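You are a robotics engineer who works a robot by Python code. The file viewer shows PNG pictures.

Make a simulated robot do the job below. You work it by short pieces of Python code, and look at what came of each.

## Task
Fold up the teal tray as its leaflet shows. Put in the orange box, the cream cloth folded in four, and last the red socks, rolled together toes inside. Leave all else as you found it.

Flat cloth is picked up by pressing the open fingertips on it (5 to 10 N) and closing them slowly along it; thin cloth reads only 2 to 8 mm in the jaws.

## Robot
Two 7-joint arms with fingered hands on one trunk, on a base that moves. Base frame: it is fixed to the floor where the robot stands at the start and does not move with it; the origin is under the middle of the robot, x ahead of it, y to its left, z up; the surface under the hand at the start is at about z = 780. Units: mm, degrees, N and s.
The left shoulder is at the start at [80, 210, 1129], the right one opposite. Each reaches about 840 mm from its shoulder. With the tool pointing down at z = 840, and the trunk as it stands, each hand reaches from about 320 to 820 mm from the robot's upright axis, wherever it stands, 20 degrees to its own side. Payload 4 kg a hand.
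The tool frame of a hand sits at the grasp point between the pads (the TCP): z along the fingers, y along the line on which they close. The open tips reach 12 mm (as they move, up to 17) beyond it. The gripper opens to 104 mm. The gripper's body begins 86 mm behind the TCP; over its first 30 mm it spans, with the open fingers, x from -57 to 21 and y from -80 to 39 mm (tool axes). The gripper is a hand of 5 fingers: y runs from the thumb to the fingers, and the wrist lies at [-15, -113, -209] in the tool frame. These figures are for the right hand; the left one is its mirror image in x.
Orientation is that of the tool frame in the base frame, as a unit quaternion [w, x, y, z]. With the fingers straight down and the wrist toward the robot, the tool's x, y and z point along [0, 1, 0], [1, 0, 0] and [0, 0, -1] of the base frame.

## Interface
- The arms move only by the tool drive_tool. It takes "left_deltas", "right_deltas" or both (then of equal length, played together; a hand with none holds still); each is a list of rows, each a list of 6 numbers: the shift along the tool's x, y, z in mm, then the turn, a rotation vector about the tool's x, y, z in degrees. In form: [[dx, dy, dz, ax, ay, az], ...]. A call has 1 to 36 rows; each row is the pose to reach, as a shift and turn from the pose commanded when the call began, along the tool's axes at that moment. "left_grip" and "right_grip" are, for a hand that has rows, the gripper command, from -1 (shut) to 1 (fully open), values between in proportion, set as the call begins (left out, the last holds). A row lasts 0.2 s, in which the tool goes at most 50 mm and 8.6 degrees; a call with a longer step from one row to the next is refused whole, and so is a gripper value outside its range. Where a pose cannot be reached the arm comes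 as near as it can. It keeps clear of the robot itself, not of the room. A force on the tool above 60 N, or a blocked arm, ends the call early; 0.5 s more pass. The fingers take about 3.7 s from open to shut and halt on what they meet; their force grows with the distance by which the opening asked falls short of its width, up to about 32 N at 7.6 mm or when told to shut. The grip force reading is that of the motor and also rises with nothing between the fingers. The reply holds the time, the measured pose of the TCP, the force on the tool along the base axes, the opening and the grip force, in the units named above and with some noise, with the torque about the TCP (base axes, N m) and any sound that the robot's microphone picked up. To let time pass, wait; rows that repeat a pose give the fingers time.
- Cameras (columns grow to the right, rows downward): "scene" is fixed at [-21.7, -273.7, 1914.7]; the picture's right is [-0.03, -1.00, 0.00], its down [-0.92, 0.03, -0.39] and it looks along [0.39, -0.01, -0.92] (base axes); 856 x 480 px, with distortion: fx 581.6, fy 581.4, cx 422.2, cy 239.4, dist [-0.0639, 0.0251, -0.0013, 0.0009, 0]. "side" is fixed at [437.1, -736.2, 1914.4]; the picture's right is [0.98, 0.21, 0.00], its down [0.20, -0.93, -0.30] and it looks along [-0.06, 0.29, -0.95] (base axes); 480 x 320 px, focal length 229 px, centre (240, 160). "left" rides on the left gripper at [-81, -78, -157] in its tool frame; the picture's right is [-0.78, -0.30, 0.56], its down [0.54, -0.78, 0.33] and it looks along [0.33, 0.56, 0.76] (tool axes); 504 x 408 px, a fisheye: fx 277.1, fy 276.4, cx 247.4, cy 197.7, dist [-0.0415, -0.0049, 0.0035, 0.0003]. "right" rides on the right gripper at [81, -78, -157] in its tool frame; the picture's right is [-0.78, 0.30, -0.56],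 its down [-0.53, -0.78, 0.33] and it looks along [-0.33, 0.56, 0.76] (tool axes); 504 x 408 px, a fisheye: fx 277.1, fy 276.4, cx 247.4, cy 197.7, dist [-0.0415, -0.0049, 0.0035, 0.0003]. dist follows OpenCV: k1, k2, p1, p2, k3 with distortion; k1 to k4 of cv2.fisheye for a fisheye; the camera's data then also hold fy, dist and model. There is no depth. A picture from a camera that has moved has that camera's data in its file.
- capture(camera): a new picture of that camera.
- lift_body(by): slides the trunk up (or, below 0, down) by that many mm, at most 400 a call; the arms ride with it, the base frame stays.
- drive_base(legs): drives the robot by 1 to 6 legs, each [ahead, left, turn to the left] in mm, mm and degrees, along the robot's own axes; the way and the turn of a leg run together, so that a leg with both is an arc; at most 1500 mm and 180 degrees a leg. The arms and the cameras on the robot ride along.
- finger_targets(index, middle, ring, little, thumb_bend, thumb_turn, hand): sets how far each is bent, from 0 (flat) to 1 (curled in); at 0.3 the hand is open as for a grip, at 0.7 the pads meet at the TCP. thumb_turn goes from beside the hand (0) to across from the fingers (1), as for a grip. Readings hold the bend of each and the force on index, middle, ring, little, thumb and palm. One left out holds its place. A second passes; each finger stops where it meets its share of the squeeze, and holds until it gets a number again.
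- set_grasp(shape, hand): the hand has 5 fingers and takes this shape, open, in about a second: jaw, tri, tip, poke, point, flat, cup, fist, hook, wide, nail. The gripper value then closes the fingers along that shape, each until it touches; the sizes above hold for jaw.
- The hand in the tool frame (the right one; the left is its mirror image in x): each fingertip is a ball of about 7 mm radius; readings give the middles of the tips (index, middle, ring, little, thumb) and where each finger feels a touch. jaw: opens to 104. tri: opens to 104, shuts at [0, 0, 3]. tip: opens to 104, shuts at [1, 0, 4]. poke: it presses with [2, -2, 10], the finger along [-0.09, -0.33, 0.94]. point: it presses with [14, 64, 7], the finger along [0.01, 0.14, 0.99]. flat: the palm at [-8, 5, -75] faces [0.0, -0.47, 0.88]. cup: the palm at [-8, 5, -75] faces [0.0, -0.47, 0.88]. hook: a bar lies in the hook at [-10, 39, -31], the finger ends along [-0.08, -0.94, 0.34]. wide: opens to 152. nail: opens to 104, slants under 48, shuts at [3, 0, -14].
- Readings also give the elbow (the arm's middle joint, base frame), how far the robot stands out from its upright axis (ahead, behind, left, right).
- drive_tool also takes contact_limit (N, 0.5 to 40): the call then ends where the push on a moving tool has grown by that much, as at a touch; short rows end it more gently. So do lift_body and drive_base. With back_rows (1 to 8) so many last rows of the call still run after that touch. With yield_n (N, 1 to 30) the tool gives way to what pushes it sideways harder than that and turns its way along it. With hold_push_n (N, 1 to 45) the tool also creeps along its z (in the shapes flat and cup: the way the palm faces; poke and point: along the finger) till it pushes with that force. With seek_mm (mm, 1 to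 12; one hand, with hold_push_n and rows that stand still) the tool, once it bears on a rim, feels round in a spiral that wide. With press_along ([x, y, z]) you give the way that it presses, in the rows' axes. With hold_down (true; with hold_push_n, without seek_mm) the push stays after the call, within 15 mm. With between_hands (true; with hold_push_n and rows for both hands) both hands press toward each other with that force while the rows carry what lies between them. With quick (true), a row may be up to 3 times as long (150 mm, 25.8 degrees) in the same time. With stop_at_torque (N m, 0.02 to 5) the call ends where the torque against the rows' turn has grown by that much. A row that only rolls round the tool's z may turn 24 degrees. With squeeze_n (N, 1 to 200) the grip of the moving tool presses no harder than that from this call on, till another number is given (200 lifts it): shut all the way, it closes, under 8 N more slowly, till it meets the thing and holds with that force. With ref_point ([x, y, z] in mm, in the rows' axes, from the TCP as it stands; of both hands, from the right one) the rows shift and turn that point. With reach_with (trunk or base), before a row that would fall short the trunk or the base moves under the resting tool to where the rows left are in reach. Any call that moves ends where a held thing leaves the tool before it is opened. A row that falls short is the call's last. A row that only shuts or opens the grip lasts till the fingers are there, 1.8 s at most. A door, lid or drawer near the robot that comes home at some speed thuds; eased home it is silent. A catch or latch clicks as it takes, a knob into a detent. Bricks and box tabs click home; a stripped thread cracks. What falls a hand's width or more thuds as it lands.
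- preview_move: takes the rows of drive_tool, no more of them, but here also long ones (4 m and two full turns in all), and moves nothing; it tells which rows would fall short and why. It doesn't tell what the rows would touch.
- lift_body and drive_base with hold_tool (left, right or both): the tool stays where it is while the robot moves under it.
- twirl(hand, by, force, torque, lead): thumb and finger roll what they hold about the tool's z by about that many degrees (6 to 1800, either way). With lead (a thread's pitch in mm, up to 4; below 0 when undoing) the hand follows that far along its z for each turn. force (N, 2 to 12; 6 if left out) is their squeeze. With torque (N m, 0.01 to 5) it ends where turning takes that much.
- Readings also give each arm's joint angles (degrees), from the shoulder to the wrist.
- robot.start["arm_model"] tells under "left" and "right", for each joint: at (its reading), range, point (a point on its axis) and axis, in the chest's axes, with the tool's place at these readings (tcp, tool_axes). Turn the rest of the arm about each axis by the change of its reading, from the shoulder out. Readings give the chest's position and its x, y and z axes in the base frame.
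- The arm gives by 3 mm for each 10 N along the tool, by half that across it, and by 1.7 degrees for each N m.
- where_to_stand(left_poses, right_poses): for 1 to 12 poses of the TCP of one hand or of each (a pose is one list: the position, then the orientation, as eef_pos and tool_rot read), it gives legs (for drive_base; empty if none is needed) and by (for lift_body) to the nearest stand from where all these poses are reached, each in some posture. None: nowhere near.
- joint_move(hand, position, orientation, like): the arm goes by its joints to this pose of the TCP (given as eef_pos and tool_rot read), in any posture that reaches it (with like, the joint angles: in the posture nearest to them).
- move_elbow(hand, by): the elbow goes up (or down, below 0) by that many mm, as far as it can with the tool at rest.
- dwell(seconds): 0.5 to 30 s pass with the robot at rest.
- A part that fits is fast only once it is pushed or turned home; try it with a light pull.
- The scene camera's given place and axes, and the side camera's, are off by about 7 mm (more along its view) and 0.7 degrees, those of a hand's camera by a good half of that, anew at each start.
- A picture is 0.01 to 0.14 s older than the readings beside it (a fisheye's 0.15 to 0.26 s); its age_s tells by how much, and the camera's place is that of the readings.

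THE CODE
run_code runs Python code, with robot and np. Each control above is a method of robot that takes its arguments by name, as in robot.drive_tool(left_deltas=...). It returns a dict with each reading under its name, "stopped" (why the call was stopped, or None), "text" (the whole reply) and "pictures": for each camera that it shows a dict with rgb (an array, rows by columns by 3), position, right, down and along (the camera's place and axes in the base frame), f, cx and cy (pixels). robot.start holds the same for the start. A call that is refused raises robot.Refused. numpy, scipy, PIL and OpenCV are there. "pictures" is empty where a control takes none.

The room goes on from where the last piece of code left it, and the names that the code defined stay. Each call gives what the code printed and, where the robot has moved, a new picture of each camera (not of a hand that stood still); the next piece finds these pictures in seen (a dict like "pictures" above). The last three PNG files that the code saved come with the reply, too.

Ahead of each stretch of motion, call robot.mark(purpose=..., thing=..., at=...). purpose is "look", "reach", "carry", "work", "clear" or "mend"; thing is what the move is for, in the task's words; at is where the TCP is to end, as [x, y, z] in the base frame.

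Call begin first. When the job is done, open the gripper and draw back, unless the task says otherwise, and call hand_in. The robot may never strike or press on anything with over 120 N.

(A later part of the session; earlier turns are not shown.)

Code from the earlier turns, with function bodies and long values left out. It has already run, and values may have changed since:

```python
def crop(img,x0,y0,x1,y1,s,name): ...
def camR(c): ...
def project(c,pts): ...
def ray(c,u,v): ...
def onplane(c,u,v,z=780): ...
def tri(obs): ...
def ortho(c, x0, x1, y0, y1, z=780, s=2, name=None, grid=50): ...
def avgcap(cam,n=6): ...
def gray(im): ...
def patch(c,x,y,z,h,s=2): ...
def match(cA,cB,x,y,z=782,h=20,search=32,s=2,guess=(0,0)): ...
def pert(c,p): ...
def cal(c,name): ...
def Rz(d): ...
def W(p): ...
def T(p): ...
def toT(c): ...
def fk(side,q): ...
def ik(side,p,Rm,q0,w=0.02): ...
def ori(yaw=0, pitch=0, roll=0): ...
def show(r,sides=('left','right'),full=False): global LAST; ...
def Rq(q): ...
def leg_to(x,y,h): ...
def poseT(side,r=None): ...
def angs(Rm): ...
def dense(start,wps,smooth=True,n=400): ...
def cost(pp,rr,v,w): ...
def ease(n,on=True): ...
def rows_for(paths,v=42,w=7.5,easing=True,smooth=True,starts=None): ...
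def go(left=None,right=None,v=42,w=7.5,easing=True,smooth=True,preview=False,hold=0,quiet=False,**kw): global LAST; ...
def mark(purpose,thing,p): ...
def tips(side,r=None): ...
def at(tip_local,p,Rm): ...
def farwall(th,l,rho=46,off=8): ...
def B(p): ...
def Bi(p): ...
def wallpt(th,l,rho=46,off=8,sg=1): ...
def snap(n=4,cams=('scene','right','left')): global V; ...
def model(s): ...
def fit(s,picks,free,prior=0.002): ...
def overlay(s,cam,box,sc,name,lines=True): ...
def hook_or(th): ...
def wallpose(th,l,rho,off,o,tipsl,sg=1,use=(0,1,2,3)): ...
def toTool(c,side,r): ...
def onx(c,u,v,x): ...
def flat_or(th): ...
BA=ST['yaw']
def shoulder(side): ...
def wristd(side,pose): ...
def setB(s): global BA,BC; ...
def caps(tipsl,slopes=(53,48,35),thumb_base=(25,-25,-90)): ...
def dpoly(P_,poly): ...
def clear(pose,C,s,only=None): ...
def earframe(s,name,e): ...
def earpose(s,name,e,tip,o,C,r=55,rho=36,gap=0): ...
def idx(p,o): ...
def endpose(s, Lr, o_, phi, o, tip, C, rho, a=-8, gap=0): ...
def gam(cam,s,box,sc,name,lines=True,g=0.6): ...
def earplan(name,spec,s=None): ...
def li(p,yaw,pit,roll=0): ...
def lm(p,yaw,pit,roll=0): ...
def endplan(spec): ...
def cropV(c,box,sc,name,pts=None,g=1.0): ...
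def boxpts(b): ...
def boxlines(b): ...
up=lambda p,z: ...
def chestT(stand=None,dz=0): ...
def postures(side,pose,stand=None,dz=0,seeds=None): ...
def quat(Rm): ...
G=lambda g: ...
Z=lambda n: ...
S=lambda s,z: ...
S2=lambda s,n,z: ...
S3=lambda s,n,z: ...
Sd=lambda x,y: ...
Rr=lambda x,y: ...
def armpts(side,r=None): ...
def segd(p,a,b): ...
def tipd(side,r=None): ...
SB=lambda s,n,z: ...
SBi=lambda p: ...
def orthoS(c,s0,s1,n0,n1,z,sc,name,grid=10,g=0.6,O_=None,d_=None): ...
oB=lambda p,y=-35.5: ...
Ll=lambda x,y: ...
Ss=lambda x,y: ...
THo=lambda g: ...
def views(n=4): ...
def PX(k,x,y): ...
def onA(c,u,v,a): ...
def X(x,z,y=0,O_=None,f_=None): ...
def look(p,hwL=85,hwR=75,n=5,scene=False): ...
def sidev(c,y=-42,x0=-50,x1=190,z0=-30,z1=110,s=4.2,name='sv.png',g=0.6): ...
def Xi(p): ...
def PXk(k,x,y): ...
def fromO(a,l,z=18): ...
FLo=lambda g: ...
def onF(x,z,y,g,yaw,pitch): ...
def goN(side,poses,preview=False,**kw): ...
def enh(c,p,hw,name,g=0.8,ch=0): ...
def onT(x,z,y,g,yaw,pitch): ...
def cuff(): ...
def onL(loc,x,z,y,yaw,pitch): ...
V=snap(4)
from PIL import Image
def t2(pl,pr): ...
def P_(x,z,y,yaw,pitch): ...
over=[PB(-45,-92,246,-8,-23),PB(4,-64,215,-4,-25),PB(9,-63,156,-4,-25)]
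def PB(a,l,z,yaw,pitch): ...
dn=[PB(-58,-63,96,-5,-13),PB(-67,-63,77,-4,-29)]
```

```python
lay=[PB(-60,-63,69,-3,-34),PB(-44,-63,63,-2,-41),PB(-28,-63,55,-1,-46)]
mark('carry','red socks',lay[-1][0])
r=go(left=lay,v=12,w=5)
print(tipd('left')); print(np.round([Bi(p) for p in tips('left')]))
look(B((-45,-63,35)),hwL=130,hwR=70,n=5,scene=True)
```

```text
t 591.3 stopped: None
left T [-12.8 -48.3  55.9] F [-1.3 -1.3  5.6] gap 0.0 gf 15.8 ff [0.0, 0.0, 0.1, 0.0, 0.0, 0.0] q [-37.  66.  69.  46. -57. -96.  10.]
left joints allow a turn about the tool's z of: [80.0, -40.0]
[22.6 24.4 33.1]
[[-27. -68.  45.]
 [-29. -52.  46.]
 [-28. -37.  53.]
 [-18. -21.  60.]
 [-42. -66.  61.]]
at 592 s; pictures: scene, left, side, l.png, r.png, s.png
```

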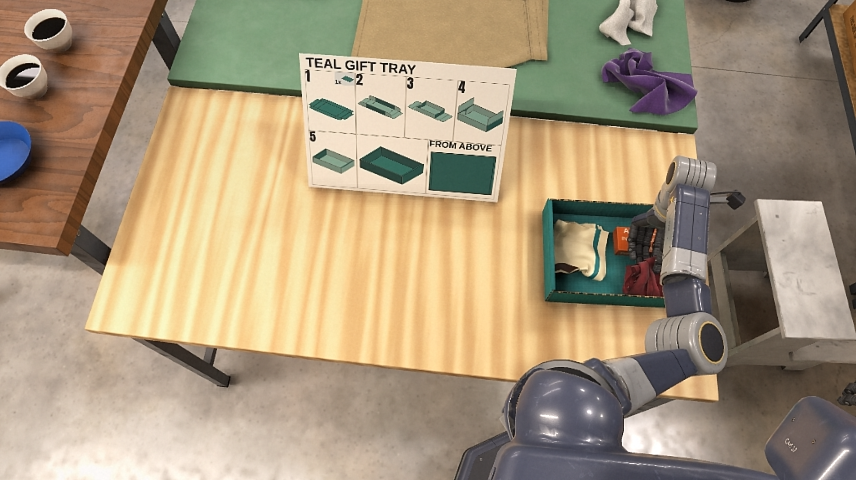

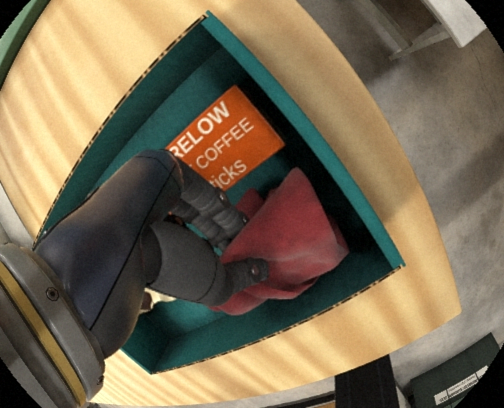

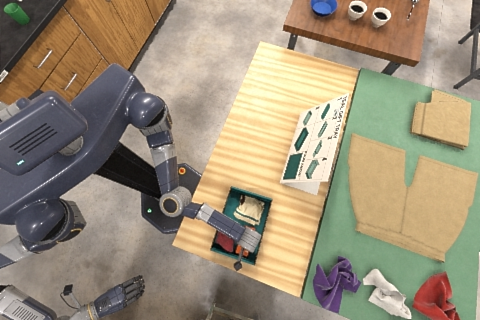

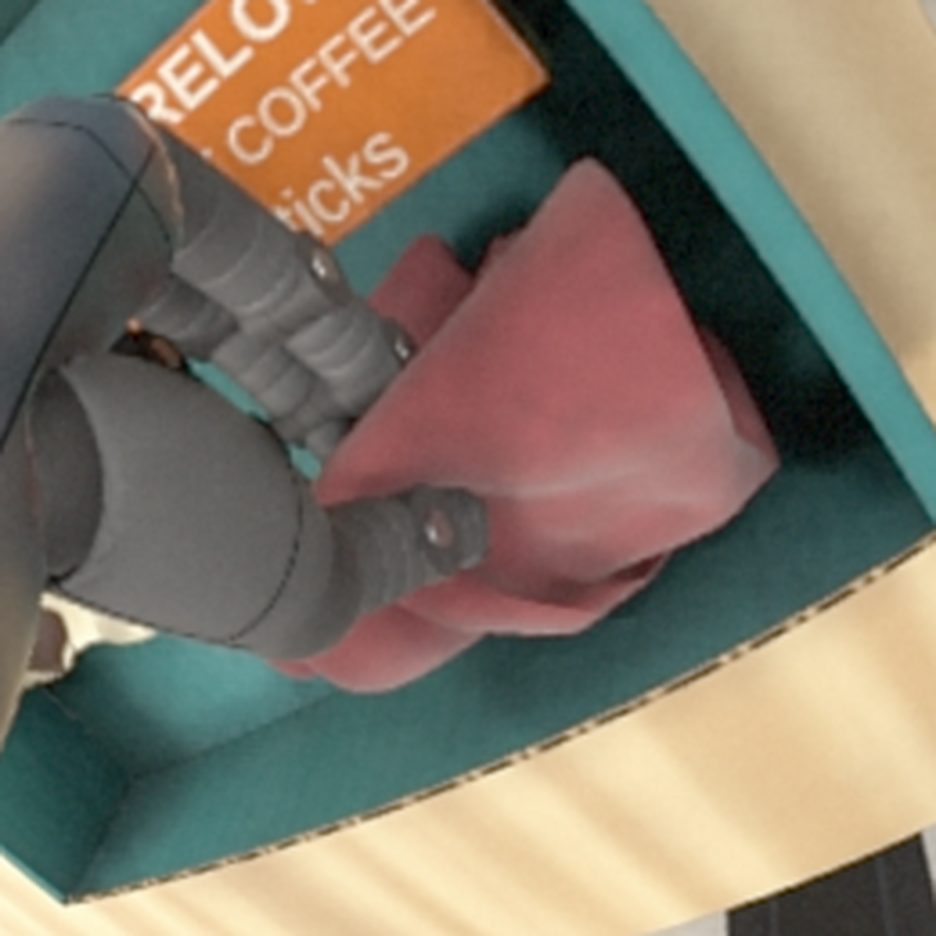

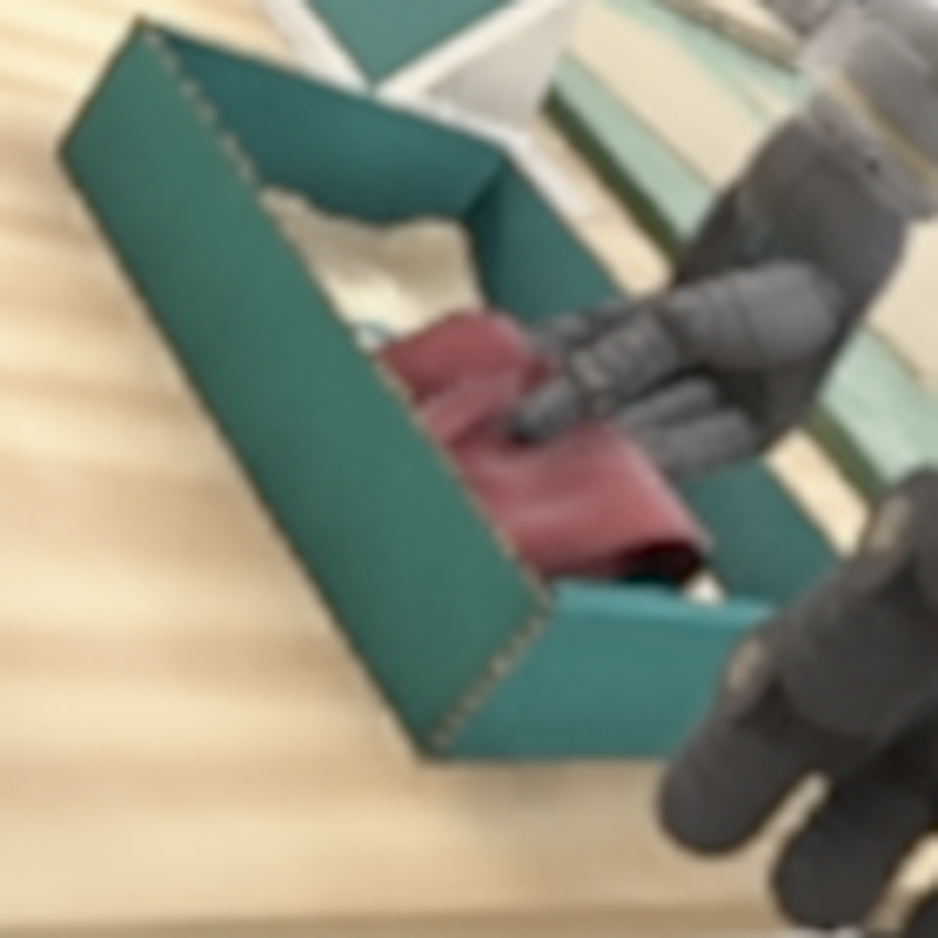

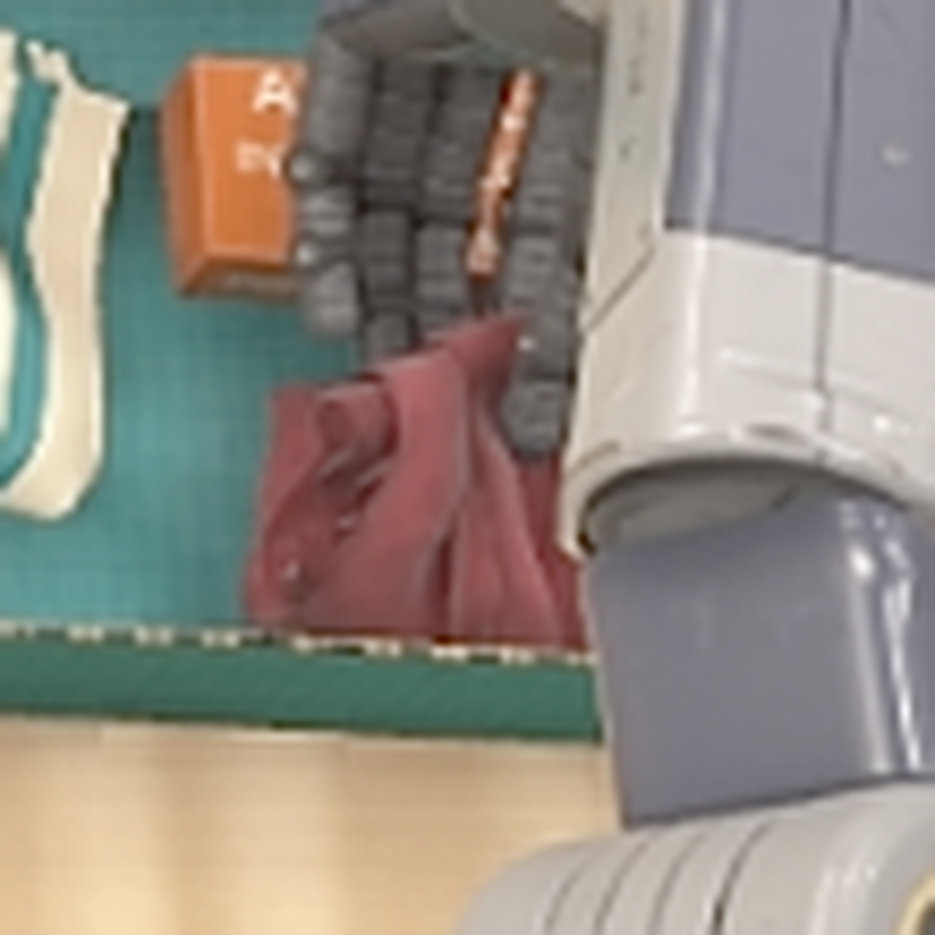

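```python
rel=[PB(-26,-63,56,-1,-45),PB(-23,-63,57,-1,-44),PB(-19,-63,59,-1,-42),PB(-14,-63,62,-1,-39),PB(-8,-63,66,-1,-35)]
up=[PB(1,-63,80,-1,-26),PB(0,-55,118,-2,-12),PB(-20,-20,160,-6,0)]
mark('clear','red socks',up[-1][0])
r=goN('left',rel,left_grip=G(28))
r=go(left=up,v=30,left_grip=G(50))
look(B((-45,-63,25)),hwL=110,hwR=70,n=8,scene=True)
```

```text
t 593.8 stopped: None
left T [  7.2 -48.   67. ] F [-0.8  1.   2.5] gap 29.5 gf 0.1 ff [0.1, 0.0, 0.1, 0.0, 0.0, 0.0] q [-42.  64.  68.  56. -57. -90.   8.]
left joints allow a turn about the tool's z of: [90.0, -50.0]
t 595.8 stopped: None
left T [ -6.3  -6.  161.2] F [ 2.  -0.   0.3] gap 49.6 gf 0.1 ff [0.0, 0.0, 0.1, 0.0, 0.0, 0.0] q [-67.  51.  64. 102. -49. -81.  -4.]
left joints allow a turn about the tool's z of: [180.0, -160.0]
at 596 s; pictures: scene, left, side, l.png, r.png, s.png
```

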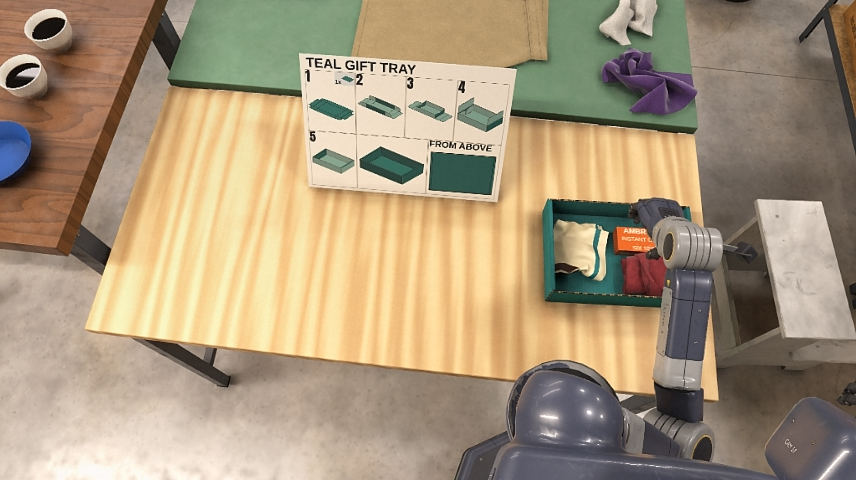

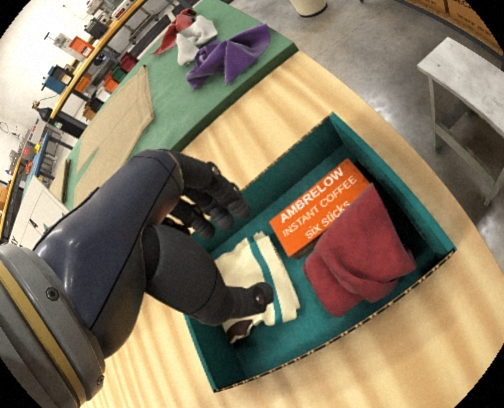

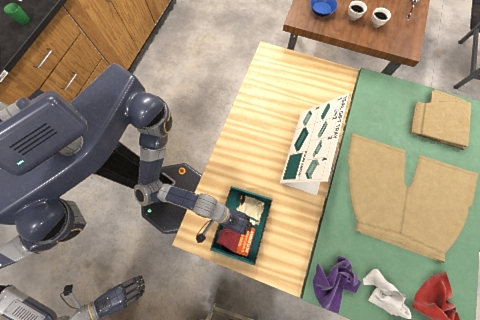

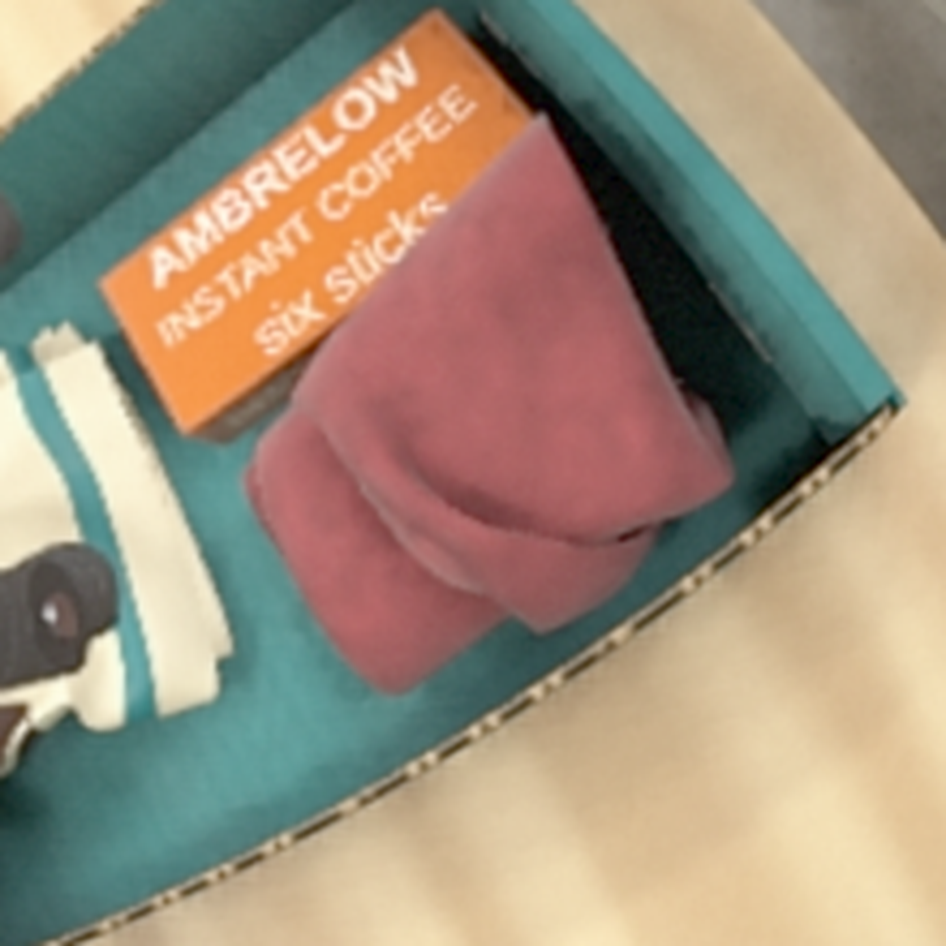

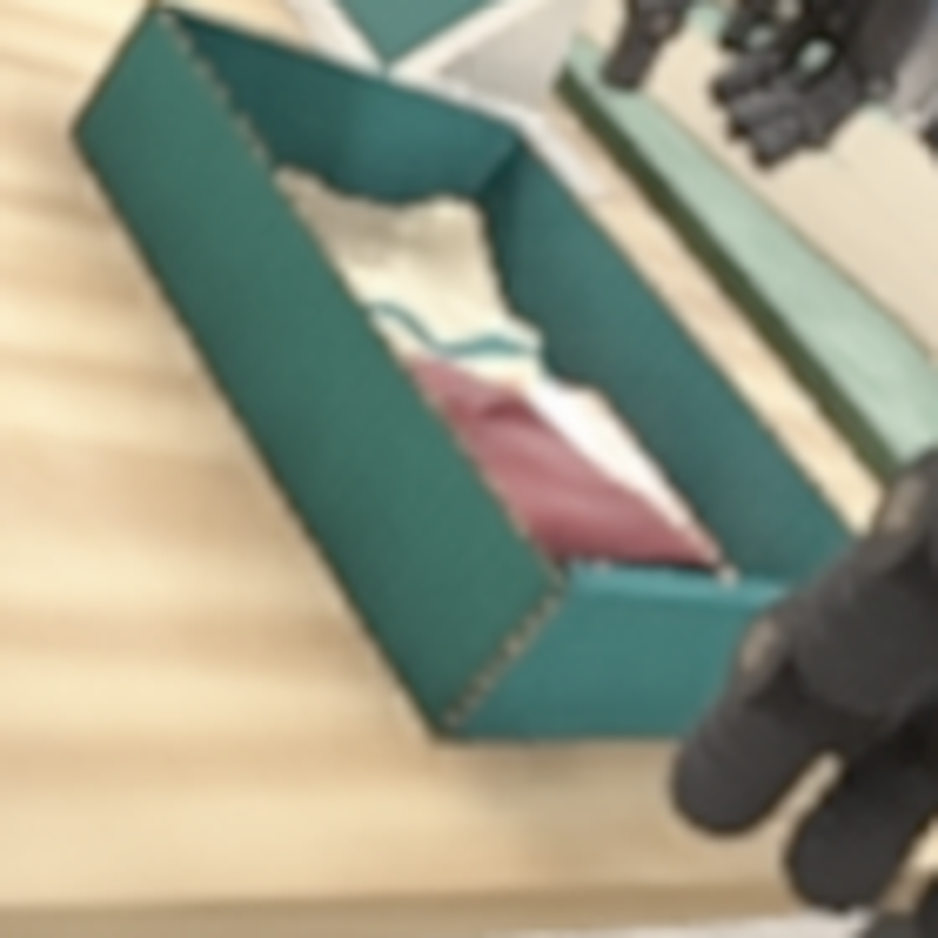

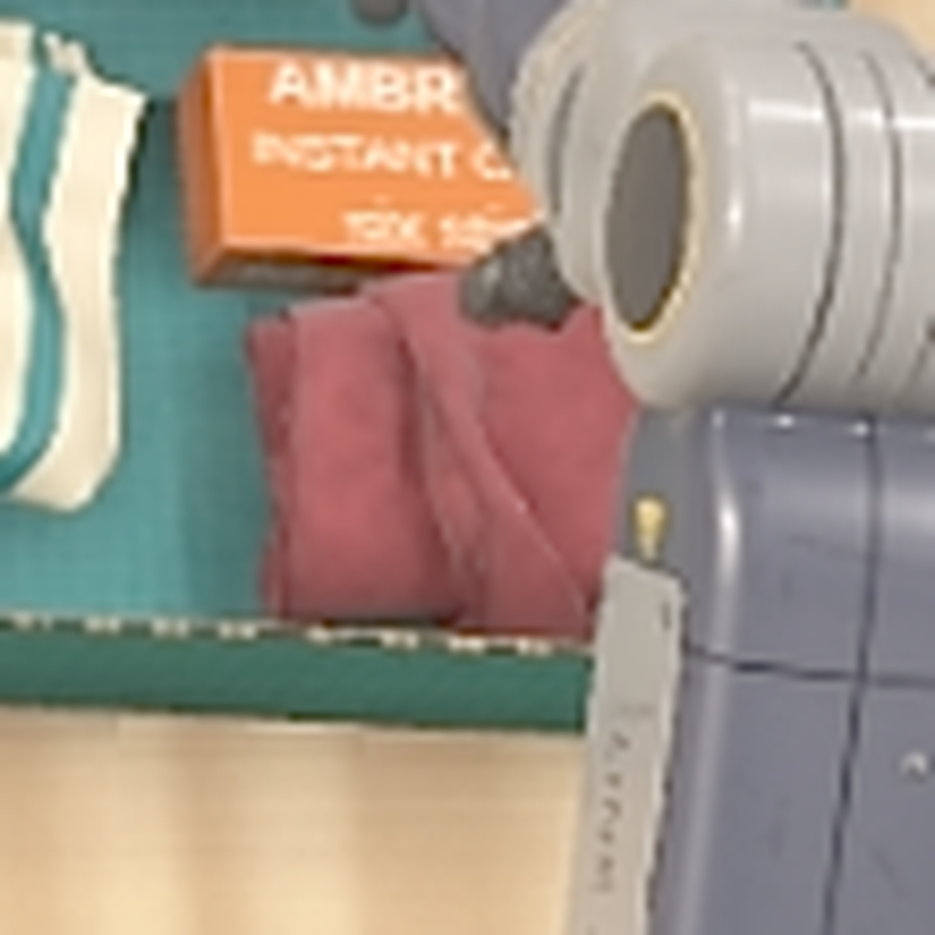

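```python
c0=toT(cal(robot.start['pictures']['scene'],'scene'))
ortho(c0,-270,300,480,1100,4,1.5,'o.png',50)
ortho(V['left'],-110,130,-150,170,35,3.0,'o2.png',20)
for nm,pl,pr in (('front R',(543,118),(725,568)),('pleat top',(330,420),(505,392))):
    p,e=tri([PXk('left',*pl),PXk('right',*pr)]); print(nm,np.round(Bi(p)),np.round(e,1))
for nm,pl,ps in (('inner L front',(247,478),(247,330)),('A front L',(275,425),(292,308)),('B front L',(305,385),(365,285))):
    p,e=tri([PXk('left',*pl),PXk('scene',*ps)]); print(nm,np.round(Bi(p)),np.round(e,1))
```

```text
front R [   8. -126.   52.] [1.1 1.1]
pleat top [-18. -38.  39.] [5. 5.]
inner L front [ -8. -10.  20.] [0. 0.]
A front L [  1. -23.  16.] [0.4 0.4]
B front L [  2. -38.  27.] [0.8 0.8]
at 596 s; pictures: o.png, o2.png
```

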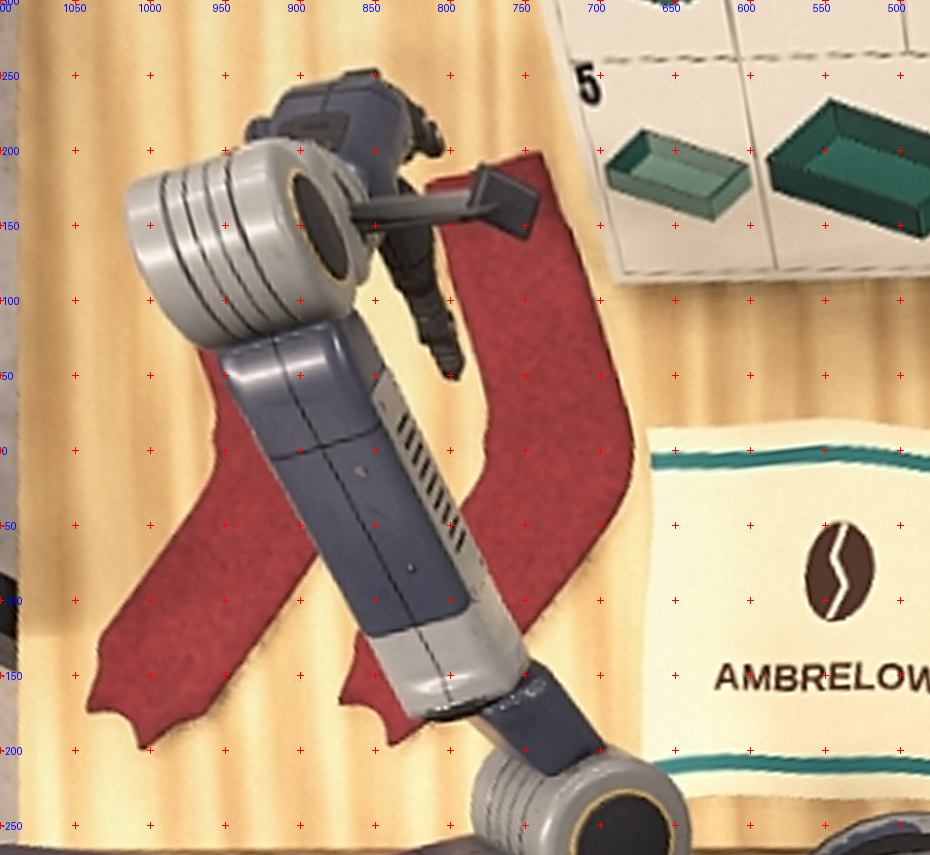

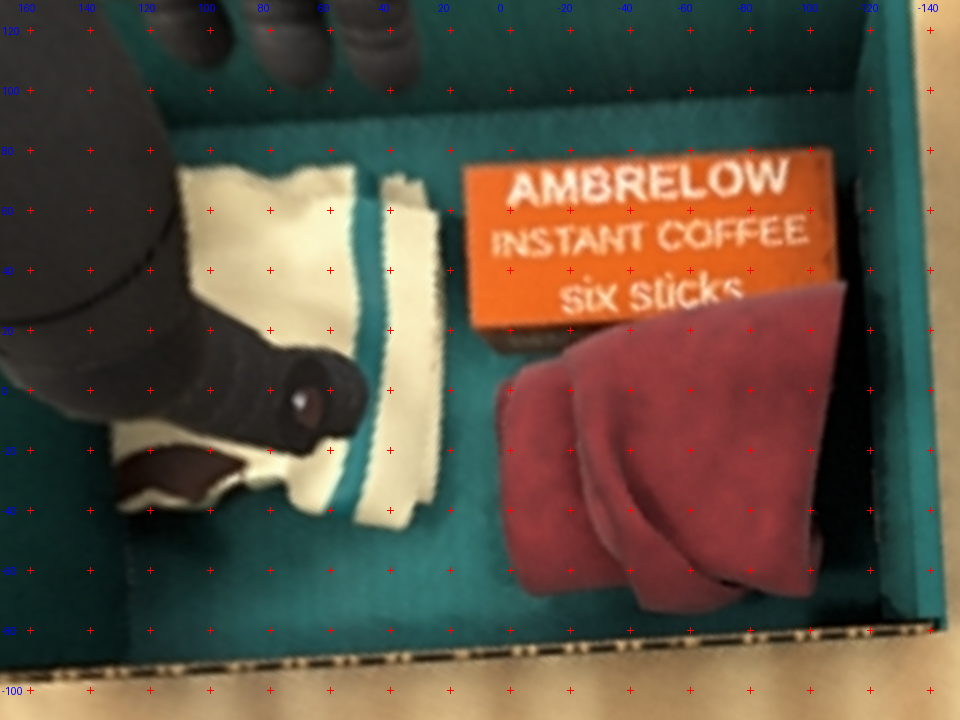

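```python
back=[PB(-25,70,170,-40,12),PB(-15,175,150,-82,28)]
r=go(left=back,preview=True)
```

```text
13 rows; every row is in reach
left fingertips at the last pose, as now bent (base frame): [[420.0, -554.0, 943.0], [437.0, -554.0, 943.0], [454.0, -552.0, 945.0], [469.0, -547.0, 958.0], [424.0, -496.0, 913.0]]
at 596 s; pictures: scene, side
```

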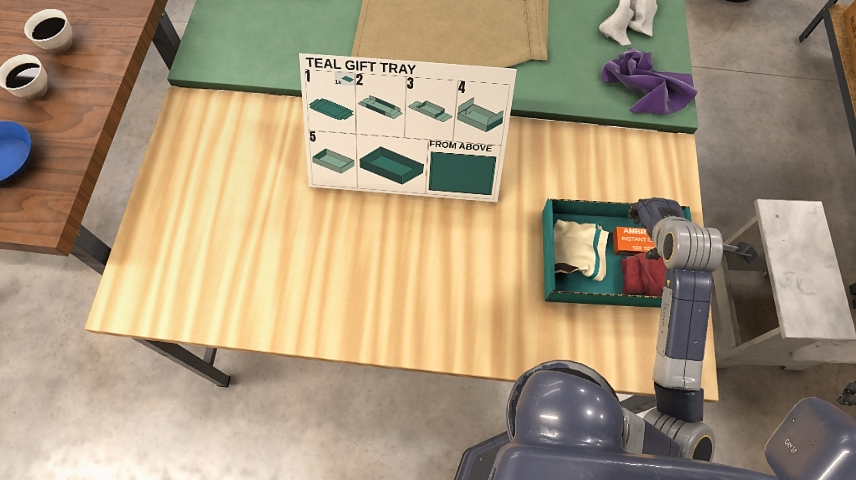

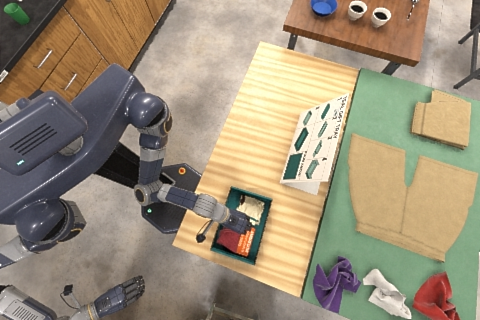

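```python
mark('clear','red socks',back[-1][0])
r=go(left=back,left_grip=1)
look(B((-48,-25,22)),hwL=55,hwR=70,n=16,scene=True)
enh(V['left'],B((-48,-18,22)),42,'r.png')
```

```text
t 598.9 stopped: None
left T [ -9.  189.6 151.2] F [-2.5  1.1  3.3] gap 97.0 gf 0.1 ff [0.1, 0.1, 0.0, 0.0, 0.1, 0.0] q [  32.   30.   11.   84.   66. -115.  -75.]
left joints allow a turn about the tool's z of: [120.0, -140.0]
at 604 s; pictures: scene, left, side, l.png, s.png, r.png
```

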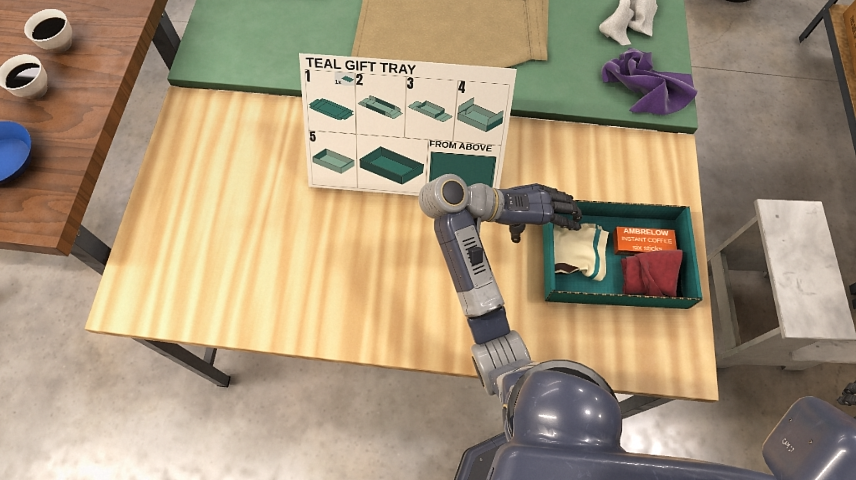

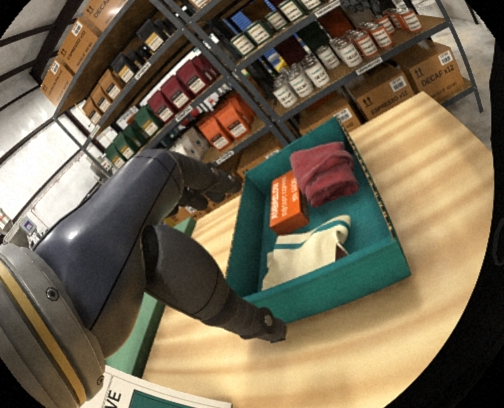

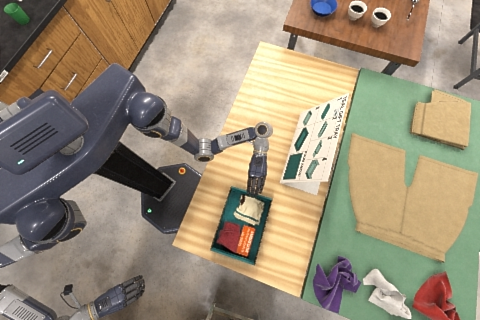

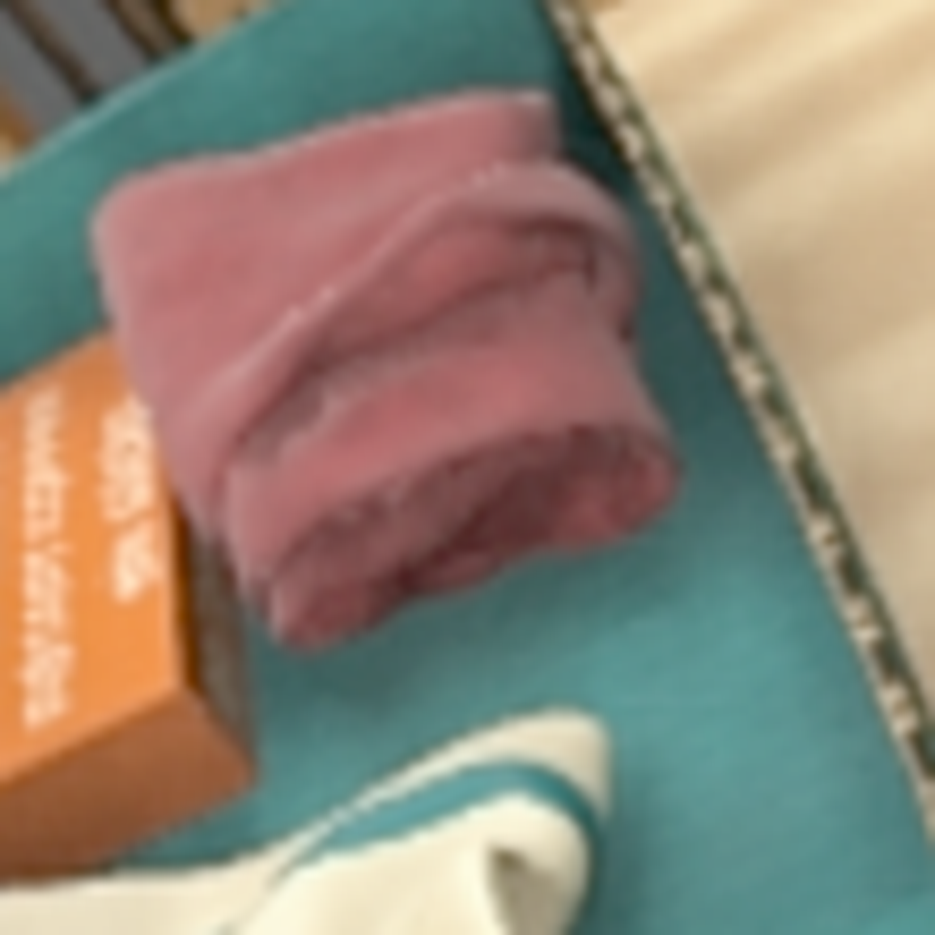

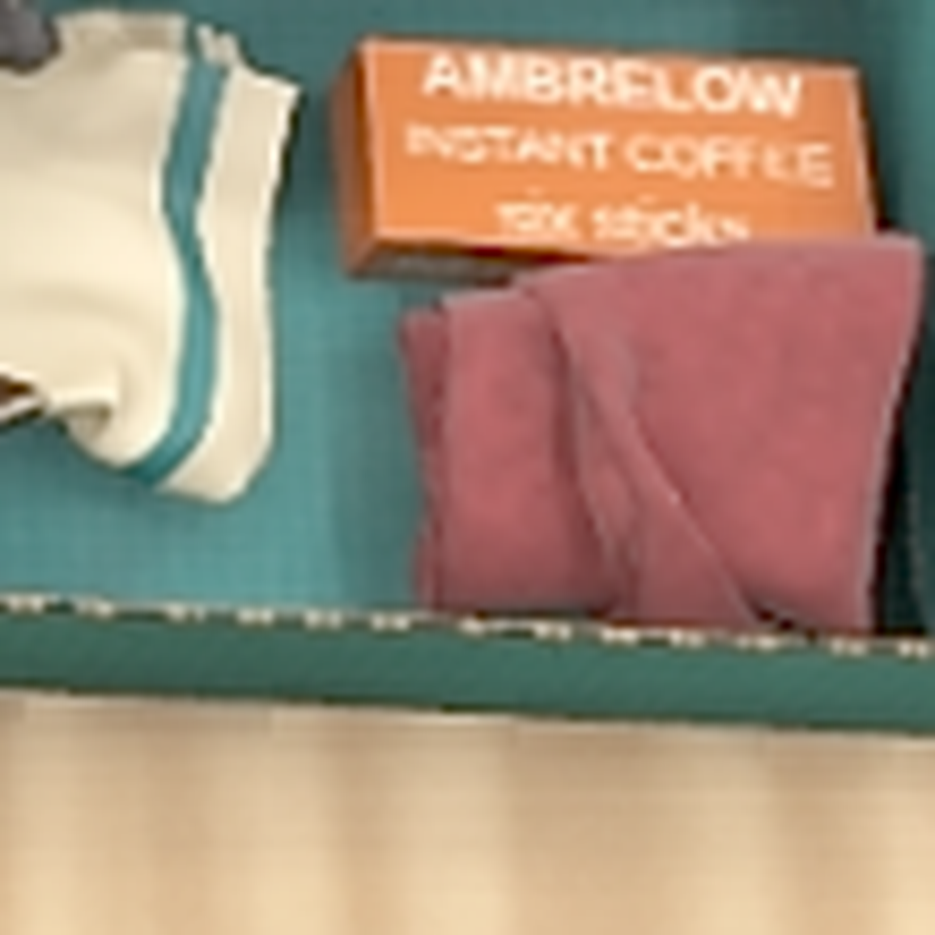

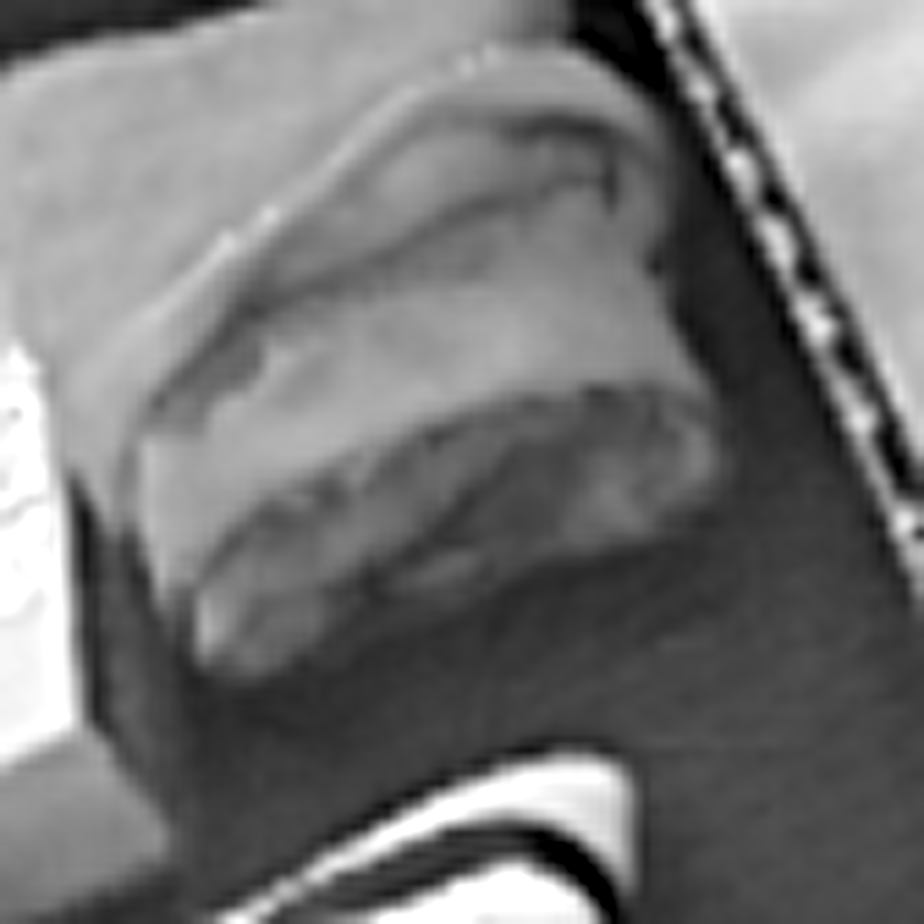

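```python
pR,RR=poseT('right')
fin=PB(-135,190,215,-70,24)
mark('clear','teal tray',fin[0])
r=go(left=[fin],right=[(pR,RR)],left_grip=1,right_grip=1)
snap(6)
a=robot.start['pictures']['scene']['rgb']; b=V['scene']['rgb']
Image.fromarray(np.vstack([a,b])).save('cmp.png')
ortho(V['scene'],-130,150,-170,200,30,2.8,'o2.png',None)
```

```text
t 605.5 stopped: None
left T [-129.7  199.   216.2] F [1.2 3.7 1.5] gap 97.0 gf 0.1 ff [0.1, 0.0, 0.1, 0.0, 0.1, 0.0] q [  70.   18.  -20.  120.   83. -115.  -48.]
right T [-289.1 -328.8  172.8] F [ 0.   1.3 -1.5] gap 95.5 gf 0.0 ff [0.0, 0.1, 0.0, 0.1, 0.1, 0.0] q [ 106.   88. -114.  102.  156.  -61. -102.]
left joints allow a turn about the tool's z of: [170.0, -60.0]
right joints allow a turn about the tool's z of: [0.0, -130.0]
at 607 s; pictures: scene, right, left, side, cmp.png, o2.png
```

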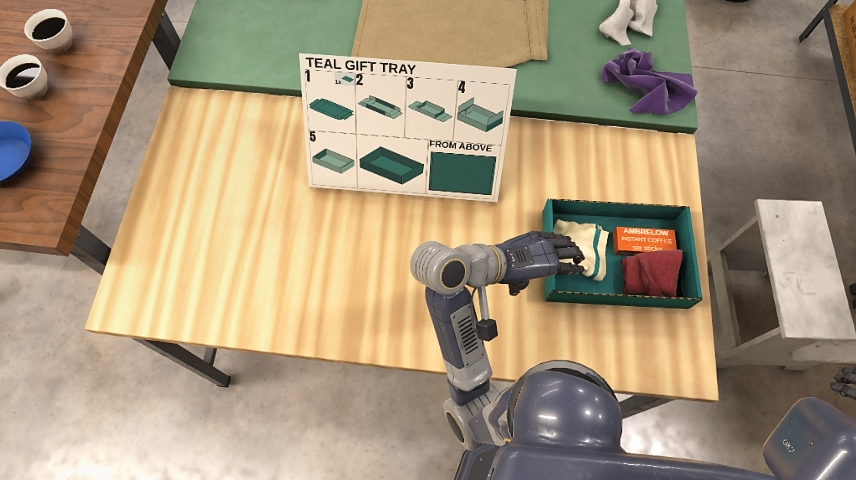

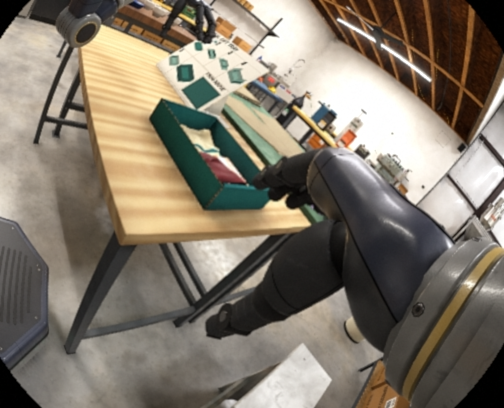

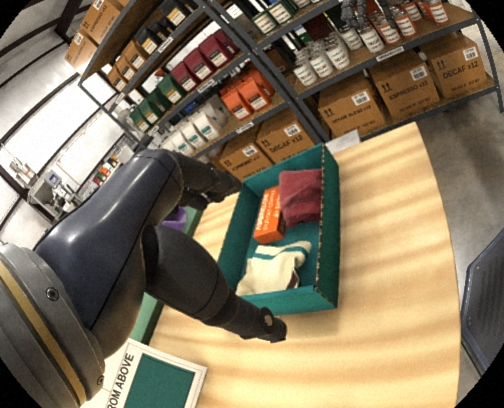

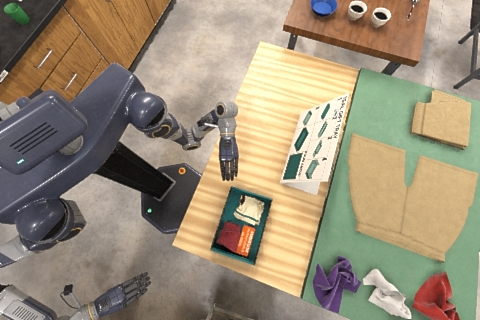

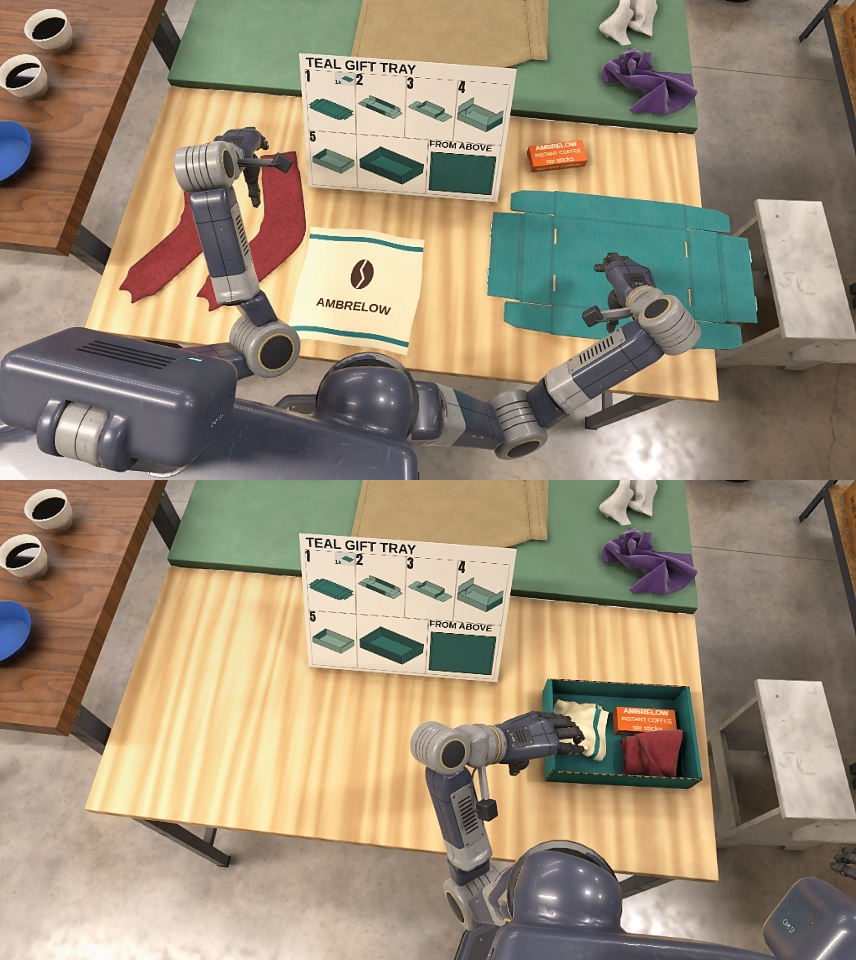

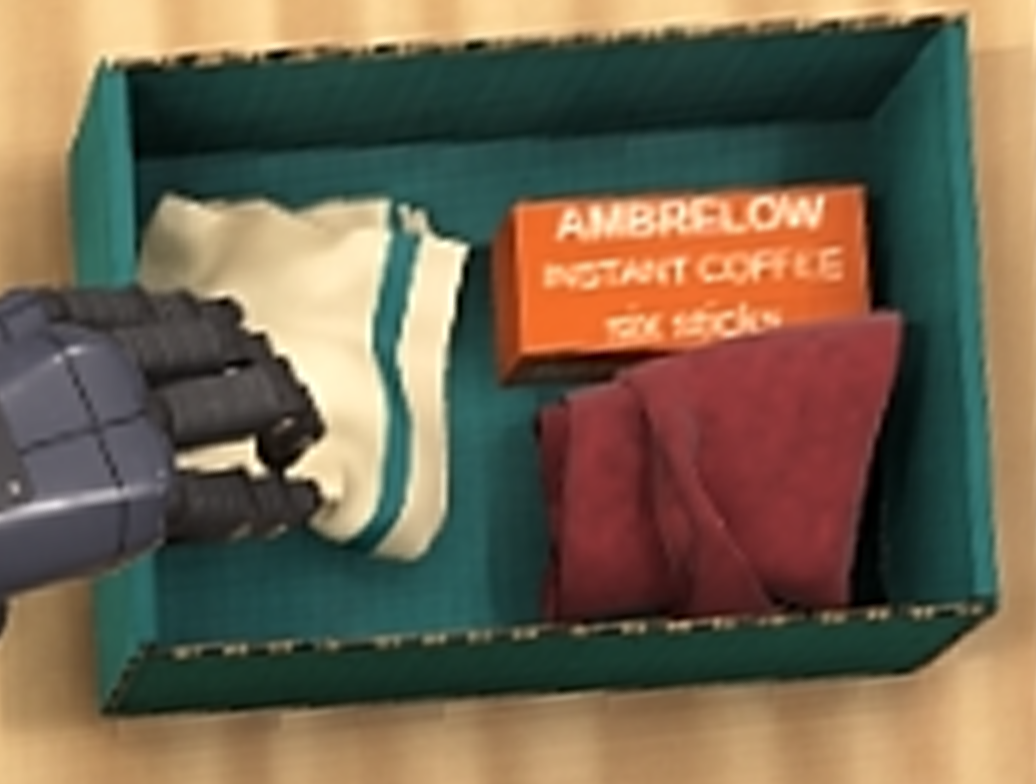

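Request:
hand_in()

```text
Handed in.
```

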